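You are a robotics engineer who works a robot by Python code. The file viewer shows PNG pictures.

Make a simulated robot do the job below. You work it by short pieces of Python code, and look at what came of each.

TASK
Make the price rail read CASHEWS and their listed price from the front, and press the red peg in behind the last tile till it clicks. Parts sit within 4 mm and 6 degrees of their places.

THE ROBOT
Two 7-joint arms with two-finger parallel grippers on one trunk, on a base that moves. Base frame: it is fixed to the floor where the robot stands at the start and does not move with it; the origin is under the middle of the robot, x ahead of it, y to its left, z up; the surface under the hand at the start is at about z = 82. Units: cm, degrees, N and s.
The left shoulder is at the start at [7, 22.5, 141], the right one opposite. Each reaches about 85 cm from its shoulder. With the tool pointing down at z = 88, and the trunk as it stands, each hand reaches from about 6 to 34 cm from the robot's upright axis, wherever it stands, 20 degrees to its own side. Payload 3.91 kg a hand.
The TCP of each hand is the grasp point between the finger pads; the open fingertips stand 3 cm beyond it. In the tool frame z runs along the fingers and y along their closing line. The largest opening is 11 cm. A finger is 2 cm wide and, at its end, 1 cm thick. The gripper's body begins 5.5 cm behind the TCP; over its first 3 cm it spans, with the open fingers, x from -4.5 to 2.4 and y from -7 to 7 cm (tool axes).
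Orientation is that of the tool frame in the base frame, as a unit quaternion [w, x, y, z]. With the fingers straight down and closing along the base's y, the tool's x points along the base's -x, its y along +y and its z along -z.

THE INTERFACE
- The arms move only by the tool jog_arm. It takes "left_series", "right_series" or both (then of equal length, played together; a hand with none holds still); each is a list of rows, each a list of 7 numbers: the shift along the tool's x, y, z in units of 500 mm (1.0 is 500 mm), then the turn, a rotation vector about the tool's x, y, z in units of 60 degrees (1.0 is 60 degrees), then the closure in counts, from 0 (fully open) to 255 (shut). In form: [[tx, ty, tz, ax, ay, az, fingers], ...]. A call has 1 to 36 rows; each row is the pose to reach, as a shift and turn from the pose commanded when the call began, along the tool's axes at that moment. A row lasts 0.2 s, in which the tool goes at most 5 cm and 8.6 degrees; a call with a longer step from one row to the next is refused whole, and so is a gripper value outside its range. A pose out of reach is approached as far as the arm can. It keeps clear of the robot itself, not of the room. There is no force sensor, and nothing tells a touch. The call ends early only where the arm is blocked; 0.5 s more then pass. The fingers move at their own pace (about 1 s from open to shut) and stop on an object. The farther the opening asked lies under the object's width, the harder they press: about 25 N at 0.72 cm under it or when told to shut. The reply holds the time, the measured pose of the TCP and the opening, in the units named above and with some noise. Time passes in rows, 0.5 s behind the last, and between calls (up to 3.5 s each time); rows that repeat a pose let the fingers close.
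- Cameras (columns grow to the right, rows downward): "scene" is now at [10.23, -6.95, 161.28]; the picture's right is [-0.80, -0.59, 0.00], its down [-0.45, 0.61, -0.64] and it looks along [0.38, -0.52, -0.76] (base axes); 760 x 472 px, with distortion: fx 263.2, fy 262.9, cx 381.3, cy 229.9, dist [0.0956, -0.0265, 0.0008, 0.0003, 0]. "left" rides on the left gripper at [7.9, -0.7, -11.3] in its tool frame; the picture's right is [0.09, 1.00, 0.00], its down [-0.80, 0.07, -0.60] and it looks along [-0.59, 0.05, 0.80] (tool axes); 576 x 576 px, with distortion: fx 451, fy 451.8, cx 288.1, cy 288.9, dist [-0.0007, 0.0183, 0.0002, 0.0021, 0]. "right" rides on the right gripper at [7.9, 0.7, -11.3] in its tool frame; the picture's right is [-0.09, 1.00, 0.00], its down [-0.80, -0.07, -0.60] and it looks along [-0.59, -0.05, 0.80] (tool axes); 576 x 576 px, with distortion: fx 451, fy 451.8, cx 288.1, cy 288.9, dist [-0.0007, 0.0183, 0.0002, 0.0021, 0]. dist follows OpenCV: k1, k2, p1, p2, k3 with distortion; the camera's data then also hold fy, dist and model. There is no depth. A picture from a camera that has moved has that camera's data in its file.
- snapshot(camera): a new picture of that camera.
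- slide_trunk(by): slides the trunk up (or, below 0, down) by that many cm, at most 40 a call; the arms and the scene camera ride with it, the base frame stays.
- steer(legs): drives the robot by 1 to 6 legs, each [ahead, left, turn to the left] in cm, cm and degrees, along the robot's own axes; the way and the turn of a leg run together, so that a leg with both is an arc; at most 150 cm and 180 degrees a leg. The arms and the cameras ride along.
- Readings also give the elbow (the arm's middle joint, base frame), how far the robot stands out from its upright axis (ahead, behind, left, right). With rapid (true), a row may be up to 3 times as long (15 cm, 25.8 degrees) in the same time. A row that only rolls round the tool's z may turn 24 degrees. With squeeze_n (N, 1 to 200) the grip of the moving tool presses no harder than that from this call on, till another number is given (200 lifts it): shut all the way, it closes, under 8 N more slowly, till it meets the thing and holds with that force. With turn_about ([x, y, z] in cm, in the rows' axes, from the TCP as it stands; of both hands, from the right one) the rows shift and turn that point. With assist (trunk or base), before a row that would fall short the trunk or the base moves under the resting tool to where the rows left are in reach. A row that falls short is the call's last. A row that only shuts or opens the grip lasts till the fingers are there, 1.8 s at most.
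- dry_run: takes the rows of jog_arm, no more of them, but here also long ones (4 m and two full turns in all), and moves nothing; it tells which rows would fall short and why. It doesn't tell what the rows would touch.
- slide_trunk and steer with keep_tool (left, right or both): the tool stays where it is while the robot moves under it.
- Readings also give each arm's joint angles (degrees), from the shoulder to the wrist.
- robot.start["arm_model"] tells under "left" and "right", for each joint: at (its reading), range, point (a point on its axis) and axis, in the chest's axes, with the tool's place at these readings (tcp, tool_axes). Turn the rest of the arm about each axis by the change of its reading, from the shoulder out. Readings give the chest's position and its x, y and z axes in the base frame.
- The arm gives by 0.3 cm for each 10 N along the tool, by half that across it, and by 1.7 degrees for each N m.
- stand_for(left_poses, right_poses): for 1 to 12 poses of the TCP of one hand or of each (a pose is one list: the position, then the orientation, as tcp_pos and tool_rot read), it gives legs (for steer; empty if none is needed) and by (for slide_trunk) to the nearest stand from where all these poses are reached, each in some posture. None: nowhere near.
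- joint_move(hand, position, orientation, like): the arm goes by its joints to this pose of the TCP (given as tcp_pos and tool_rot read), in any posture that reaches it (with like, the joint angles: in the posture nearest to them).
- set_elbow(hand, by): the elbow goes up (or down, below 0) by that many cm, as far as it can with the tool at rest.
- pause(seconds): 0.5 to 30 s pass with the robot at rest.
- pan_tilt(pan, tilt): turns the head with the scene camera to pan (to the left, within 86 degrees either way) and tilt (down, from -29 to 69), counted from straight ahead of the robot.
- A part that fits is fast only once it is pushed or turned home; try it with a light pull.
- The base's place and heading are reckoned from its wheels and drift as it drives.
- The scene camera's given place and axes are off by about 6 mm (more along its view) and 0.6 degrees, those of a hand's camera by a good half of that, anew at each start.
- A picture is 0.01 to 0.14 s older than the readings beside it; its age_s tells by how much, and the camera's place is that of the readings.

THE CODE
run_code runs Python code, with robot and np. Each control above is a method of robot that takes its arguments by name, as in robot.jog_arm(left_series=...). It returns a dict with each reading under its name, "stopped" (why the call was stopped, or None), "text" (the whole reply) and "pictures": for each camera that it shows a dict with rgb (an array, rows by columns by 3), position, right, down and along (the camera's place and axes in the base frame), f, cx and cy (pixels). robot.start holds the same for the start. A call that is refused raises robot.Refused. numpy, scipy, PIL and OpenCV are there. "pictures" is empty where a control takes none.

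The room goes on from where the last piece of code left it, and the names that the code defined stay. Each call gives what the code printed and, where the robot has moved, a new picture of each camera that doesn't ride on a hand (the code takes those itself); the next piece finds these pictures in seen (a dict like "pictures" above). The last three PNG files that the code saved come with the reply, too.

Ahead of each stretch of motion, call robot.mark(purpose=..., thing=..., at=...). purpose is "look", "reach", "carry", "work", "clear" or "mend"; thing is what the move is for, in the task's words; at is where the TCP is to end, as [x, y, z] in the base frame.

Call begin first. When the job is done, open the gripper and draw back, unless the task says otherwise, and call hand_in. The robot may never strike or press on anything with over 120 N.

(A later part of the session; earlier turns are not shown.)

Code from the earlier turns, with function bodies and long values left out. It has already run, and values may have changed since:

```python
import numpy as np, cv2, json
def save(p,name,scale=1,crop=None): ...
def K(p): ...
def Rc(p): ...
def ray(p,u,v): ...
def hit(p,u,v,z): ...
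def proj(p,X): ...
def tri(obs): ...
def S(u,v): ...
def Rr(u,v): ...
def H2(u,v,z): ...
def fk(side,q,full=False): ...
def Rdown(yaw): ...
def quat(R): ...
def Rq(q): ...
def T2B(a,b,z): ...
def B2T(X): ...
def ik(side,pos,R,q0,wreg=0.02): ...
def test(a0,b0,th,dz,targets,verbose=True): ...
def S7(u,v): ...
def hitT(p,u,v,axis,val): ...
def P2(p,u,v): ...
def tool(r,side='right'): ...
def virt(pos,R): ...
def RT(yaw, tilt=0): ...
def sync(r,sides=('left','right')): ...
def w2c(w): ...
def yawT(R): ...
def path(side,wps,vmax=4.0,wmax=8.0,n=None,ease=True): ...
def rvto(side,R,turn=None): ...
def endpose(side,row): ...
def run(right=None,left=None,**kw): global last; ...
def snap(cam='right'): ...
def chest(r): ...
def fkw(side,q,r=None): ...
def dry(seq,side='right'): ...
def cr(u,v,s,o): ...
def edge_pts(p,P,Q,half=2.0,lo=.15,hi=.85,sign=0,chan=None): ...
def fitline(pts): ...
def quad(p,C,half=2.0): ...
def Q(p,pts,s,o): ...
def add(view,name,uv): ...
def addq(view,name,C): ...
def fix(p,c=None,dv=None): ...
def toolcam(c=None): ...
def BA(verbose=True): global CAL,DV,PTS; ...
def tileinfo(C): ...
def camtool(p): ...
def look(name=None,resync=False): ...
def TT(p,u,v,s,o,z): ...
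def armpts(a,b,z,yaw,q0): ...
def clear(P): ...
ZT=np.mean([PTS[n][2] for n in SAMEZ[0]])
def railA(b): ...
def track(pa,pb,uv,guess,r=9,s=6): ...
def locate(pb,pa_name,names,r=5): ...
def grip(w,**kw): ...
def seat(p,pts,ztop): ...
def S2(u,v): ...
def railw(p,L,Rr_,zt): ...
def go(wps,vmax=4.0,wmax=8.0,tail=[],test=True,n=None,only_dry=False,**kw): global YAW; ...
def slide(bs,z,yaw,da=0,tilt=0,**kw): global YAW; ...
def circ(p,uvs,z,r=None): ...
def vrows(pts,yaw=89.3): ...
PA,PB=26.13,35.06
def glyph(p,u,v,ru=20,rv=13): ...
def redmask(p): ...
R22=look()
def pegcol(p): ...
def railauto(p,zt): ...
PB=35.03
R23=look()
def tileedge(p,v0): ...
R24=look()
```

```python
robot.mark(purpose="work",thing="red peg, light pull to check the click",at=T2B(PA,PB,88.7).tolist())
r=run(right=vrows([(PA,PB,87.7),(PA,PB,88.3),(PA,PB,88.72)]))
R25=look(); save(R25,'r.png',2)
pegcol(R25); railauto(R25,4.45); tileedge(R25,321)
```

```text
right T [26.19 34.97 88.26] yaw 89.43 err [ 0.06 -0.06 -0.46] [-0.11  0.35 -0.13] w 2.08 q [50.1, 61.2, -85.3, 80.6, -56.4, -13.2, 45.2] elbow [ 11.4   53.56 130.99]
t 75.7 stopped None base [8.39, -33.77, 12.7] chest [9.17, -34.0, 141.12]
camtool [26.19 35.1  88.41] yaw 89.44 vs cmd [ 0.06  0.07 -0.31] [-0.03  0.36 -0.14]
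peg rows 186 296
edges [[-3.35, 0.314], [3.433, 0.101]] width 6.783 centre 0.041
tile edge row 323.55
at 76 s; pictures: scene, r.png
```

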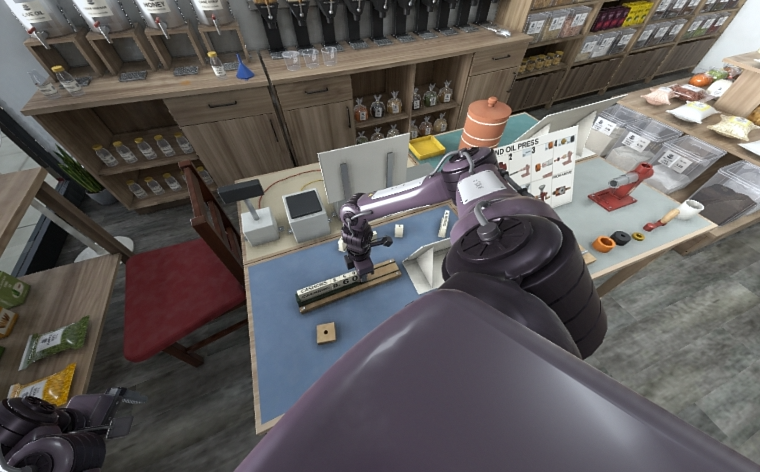

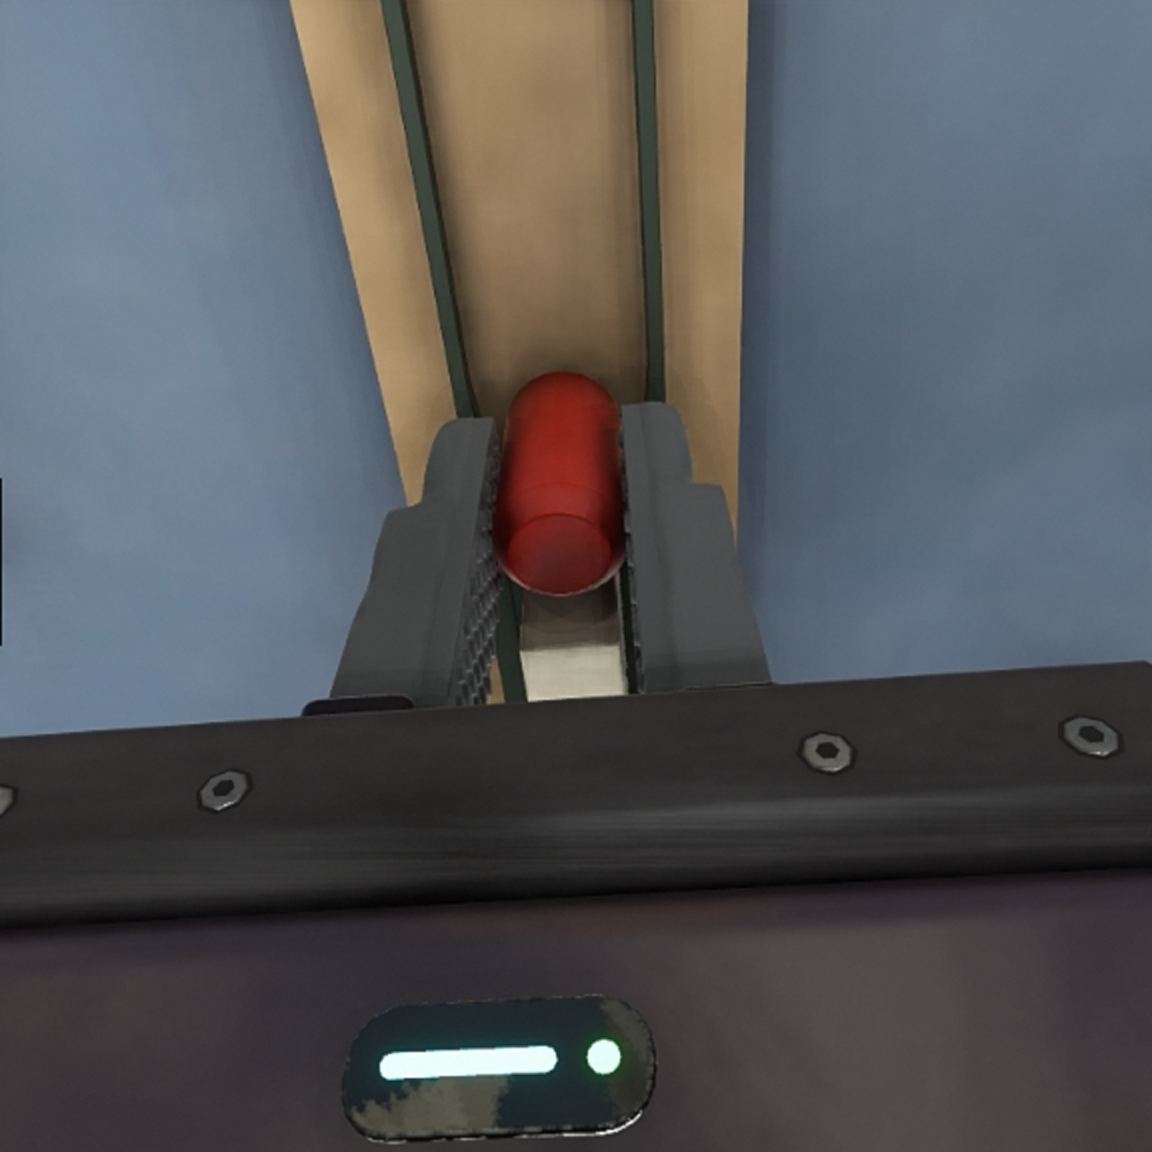

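```python
fin=(28.5,37.0,105)
robot.mark(purpose="clear",thing="red peg",at=T2B(*fin).tolist())
grip(4.5)
r=go([(26.15,35.1,93.5,89.3,7),(*fin,89.3,11)],vmax=3.5)
R26=look(); save(R26,'r.png',2)
s26=snap('scene'); save(s26,'sc.png',8,(280,215,460,355))
```

```text
right T [26.23 34.96 88.74] yaw 89.43 err [ 0.1  -0.07  0.02] [-0.05 -0.32 -0.13] w 4.47 q [50.2, 61.7, -85.0, 81.2, -56.4, -13.0, 45.2] elbow [ 10.94  54.2  131.04]
t 76.8 stopped None base [8.38, -33.77, 12.7] chest [8.9, -33.89, 141.02]
7 rows
right T [ 28.52  36.98 105.05] yaw 89.43 err [ 0.02 -0.02  0.05] [-0.05 -0.32 -0.13] w 10.82 q [62.6, 74.2, -74.4, 95.5, -79.5, -8.2, 49.9] elbow [  9.75  58.24 137.17]
t 78.8 stopped None base [8.38, -33.77, 12.6] chest [8.89, -33.89, 141.02]
camtool [ 28.55  36.94 105.09] yaw 89.43 vs cmd [ 0.05 -0.06  0.09] [ 0.01 -0.23 -0.13]
at 79 s; pictures: scene, r.png, sc.png
```

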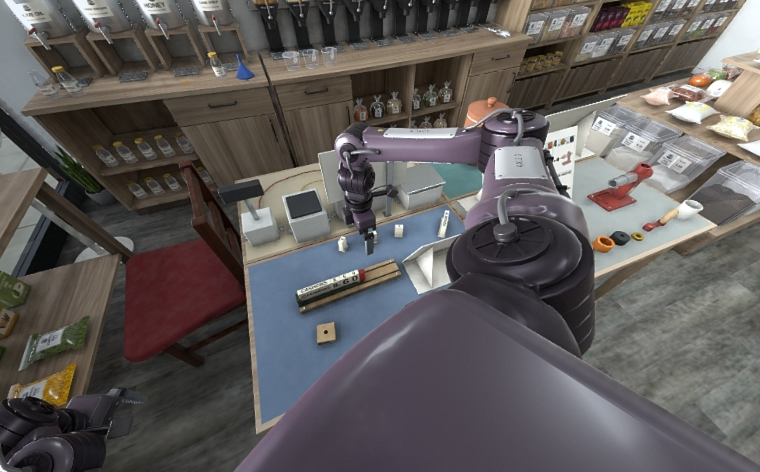

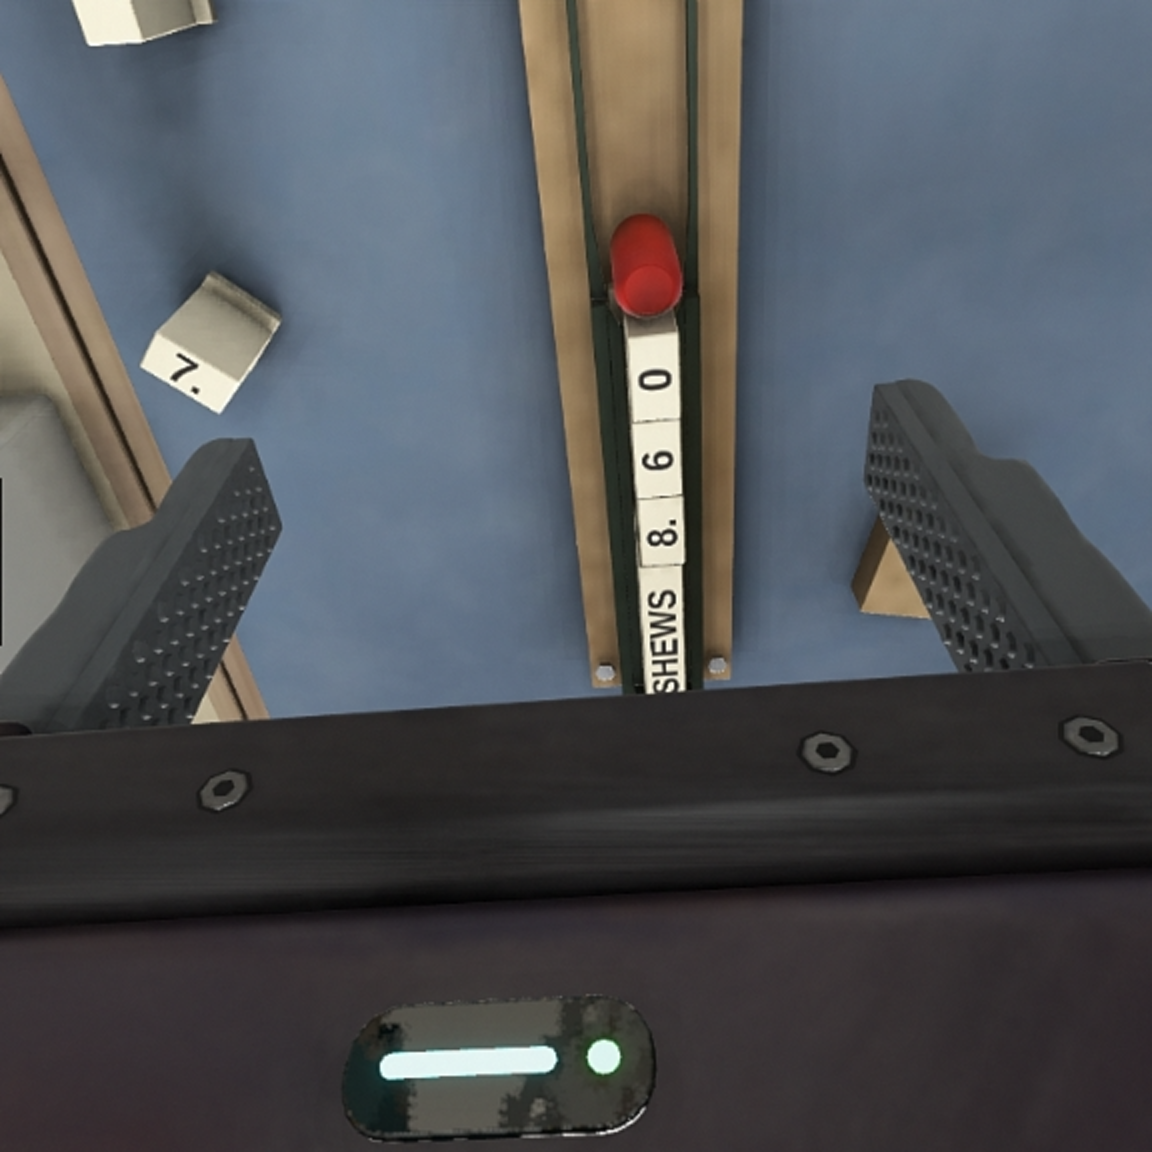

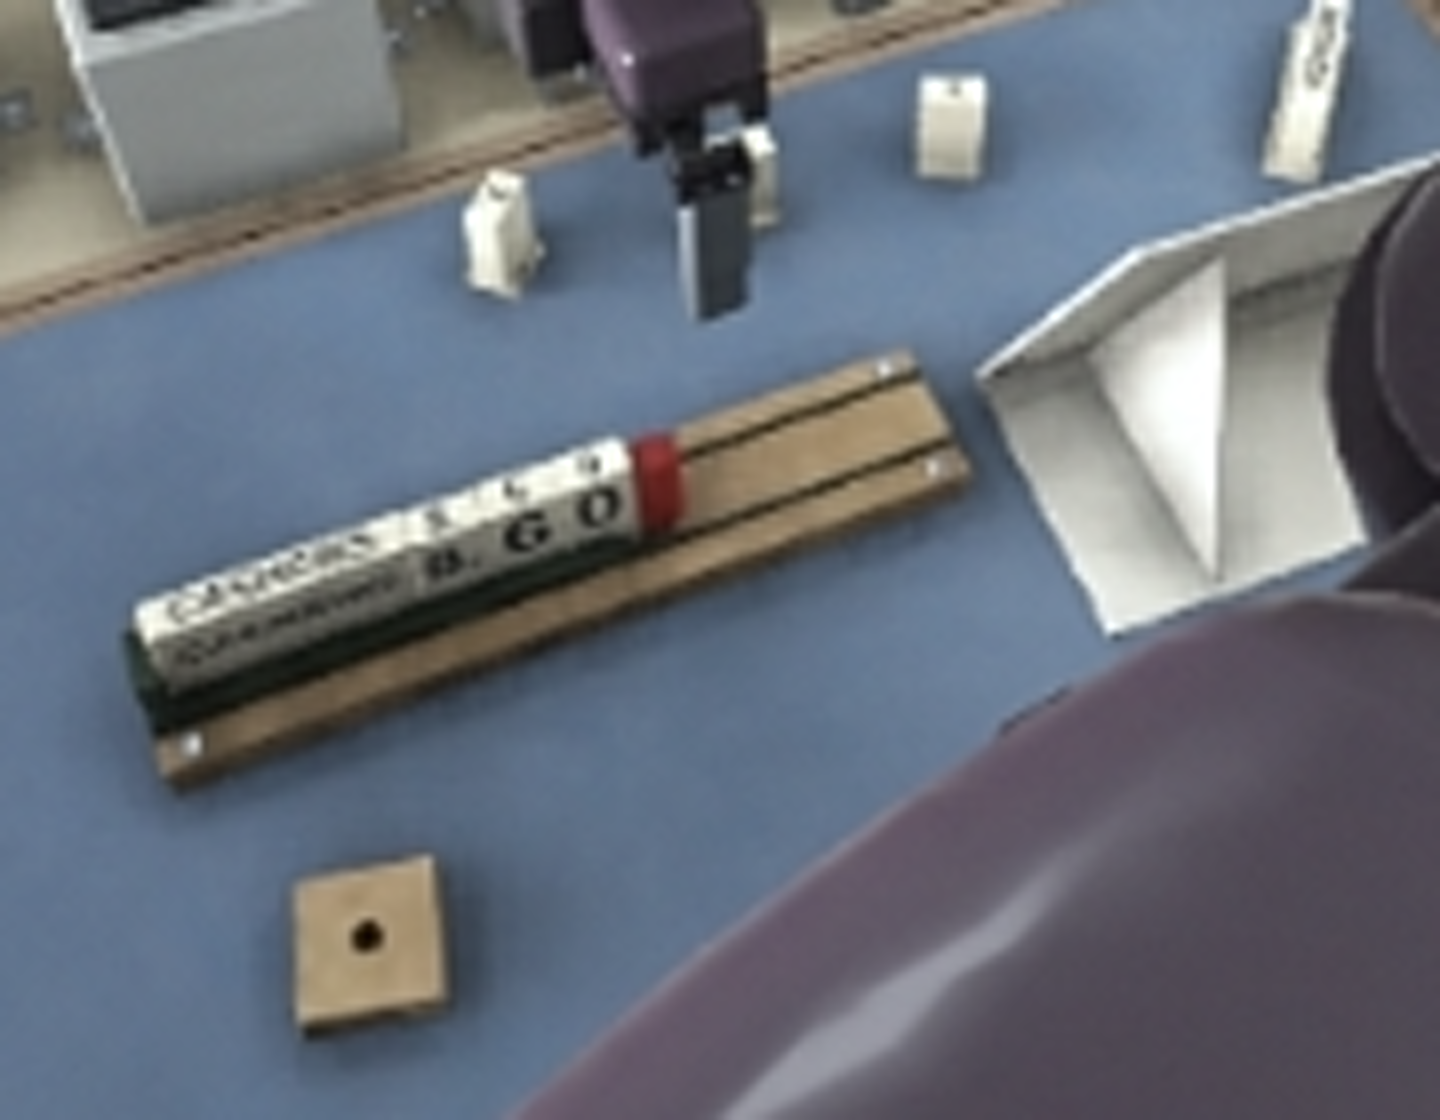

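```python
f26=fix(R26)
for n,uv in dict(C_8=(661,566),j8_6=(659,497),j6_0=(656,420),end0=(653,334)).items():
    X=TT(f26,*uv,2,(0,0),89.14); print(n,X,'off centre line %.2f'%(X[0]-railA(X[1])))
print('peg top',TT(f26,649,288,2,(0,0),88.4),'screws',TT(f26,604,672,2,(0,0),84.25),TT(f26,717,665,2,(0,0),84.25))
print('7. now');tileinfo([hit(f26,*cr(u,v,2,(0,0)),ZT) for u,v in [(157,337),(239,381),(221,414),(140,368)]])
im=R26['rgb'][90:356,270:380]; save(np.rot90(im,-1).copy(),'r1.png',5)
```

```text
C_8 [26.32 24.85 89.14] off centre line 0.07
j8_6 [26.25 27.89 89.14] off centre line 0.03
j6_0 [26.21 30.92 89.14] off centre line 0.03
end0 [26.15 33.92 89.14] off centre line 0.01
peg top [26.17 35.13 88.4 ] screws [29.17 15.16 84.25] [23.72 15.05 84.25]
7. now
centre [42.18 33.28 87.14] L 2.93 W 1.50 read-dir yaw 138.7 (139.2 136.5)
at 79 s; pictures: r1.png
```

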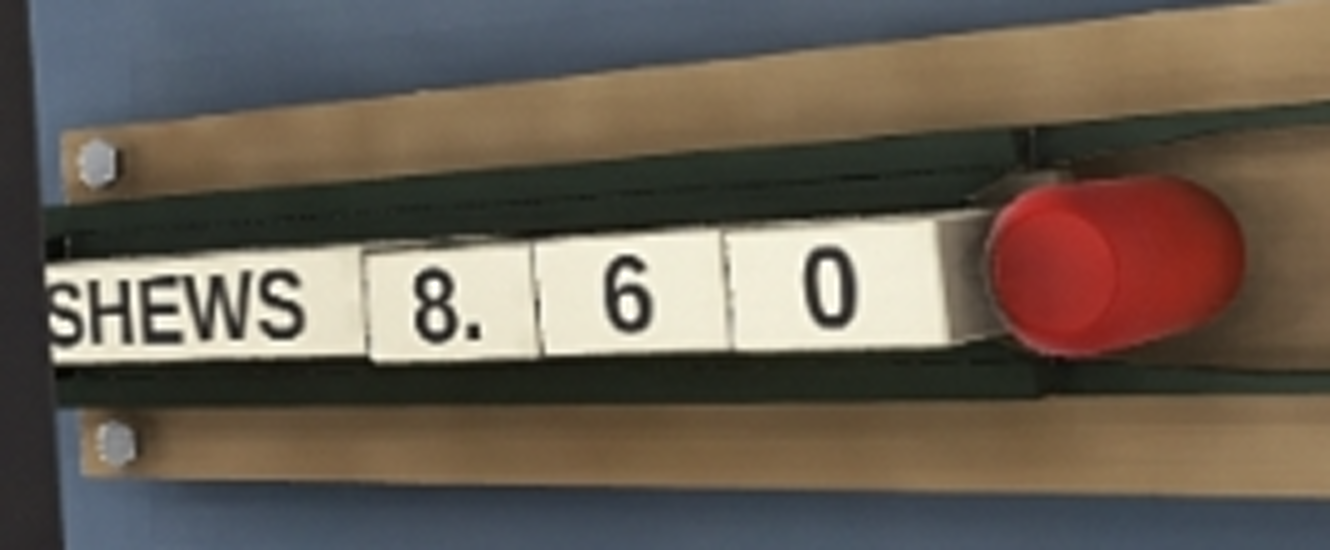

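Request:
hand_in()

```text
Handed in.
```

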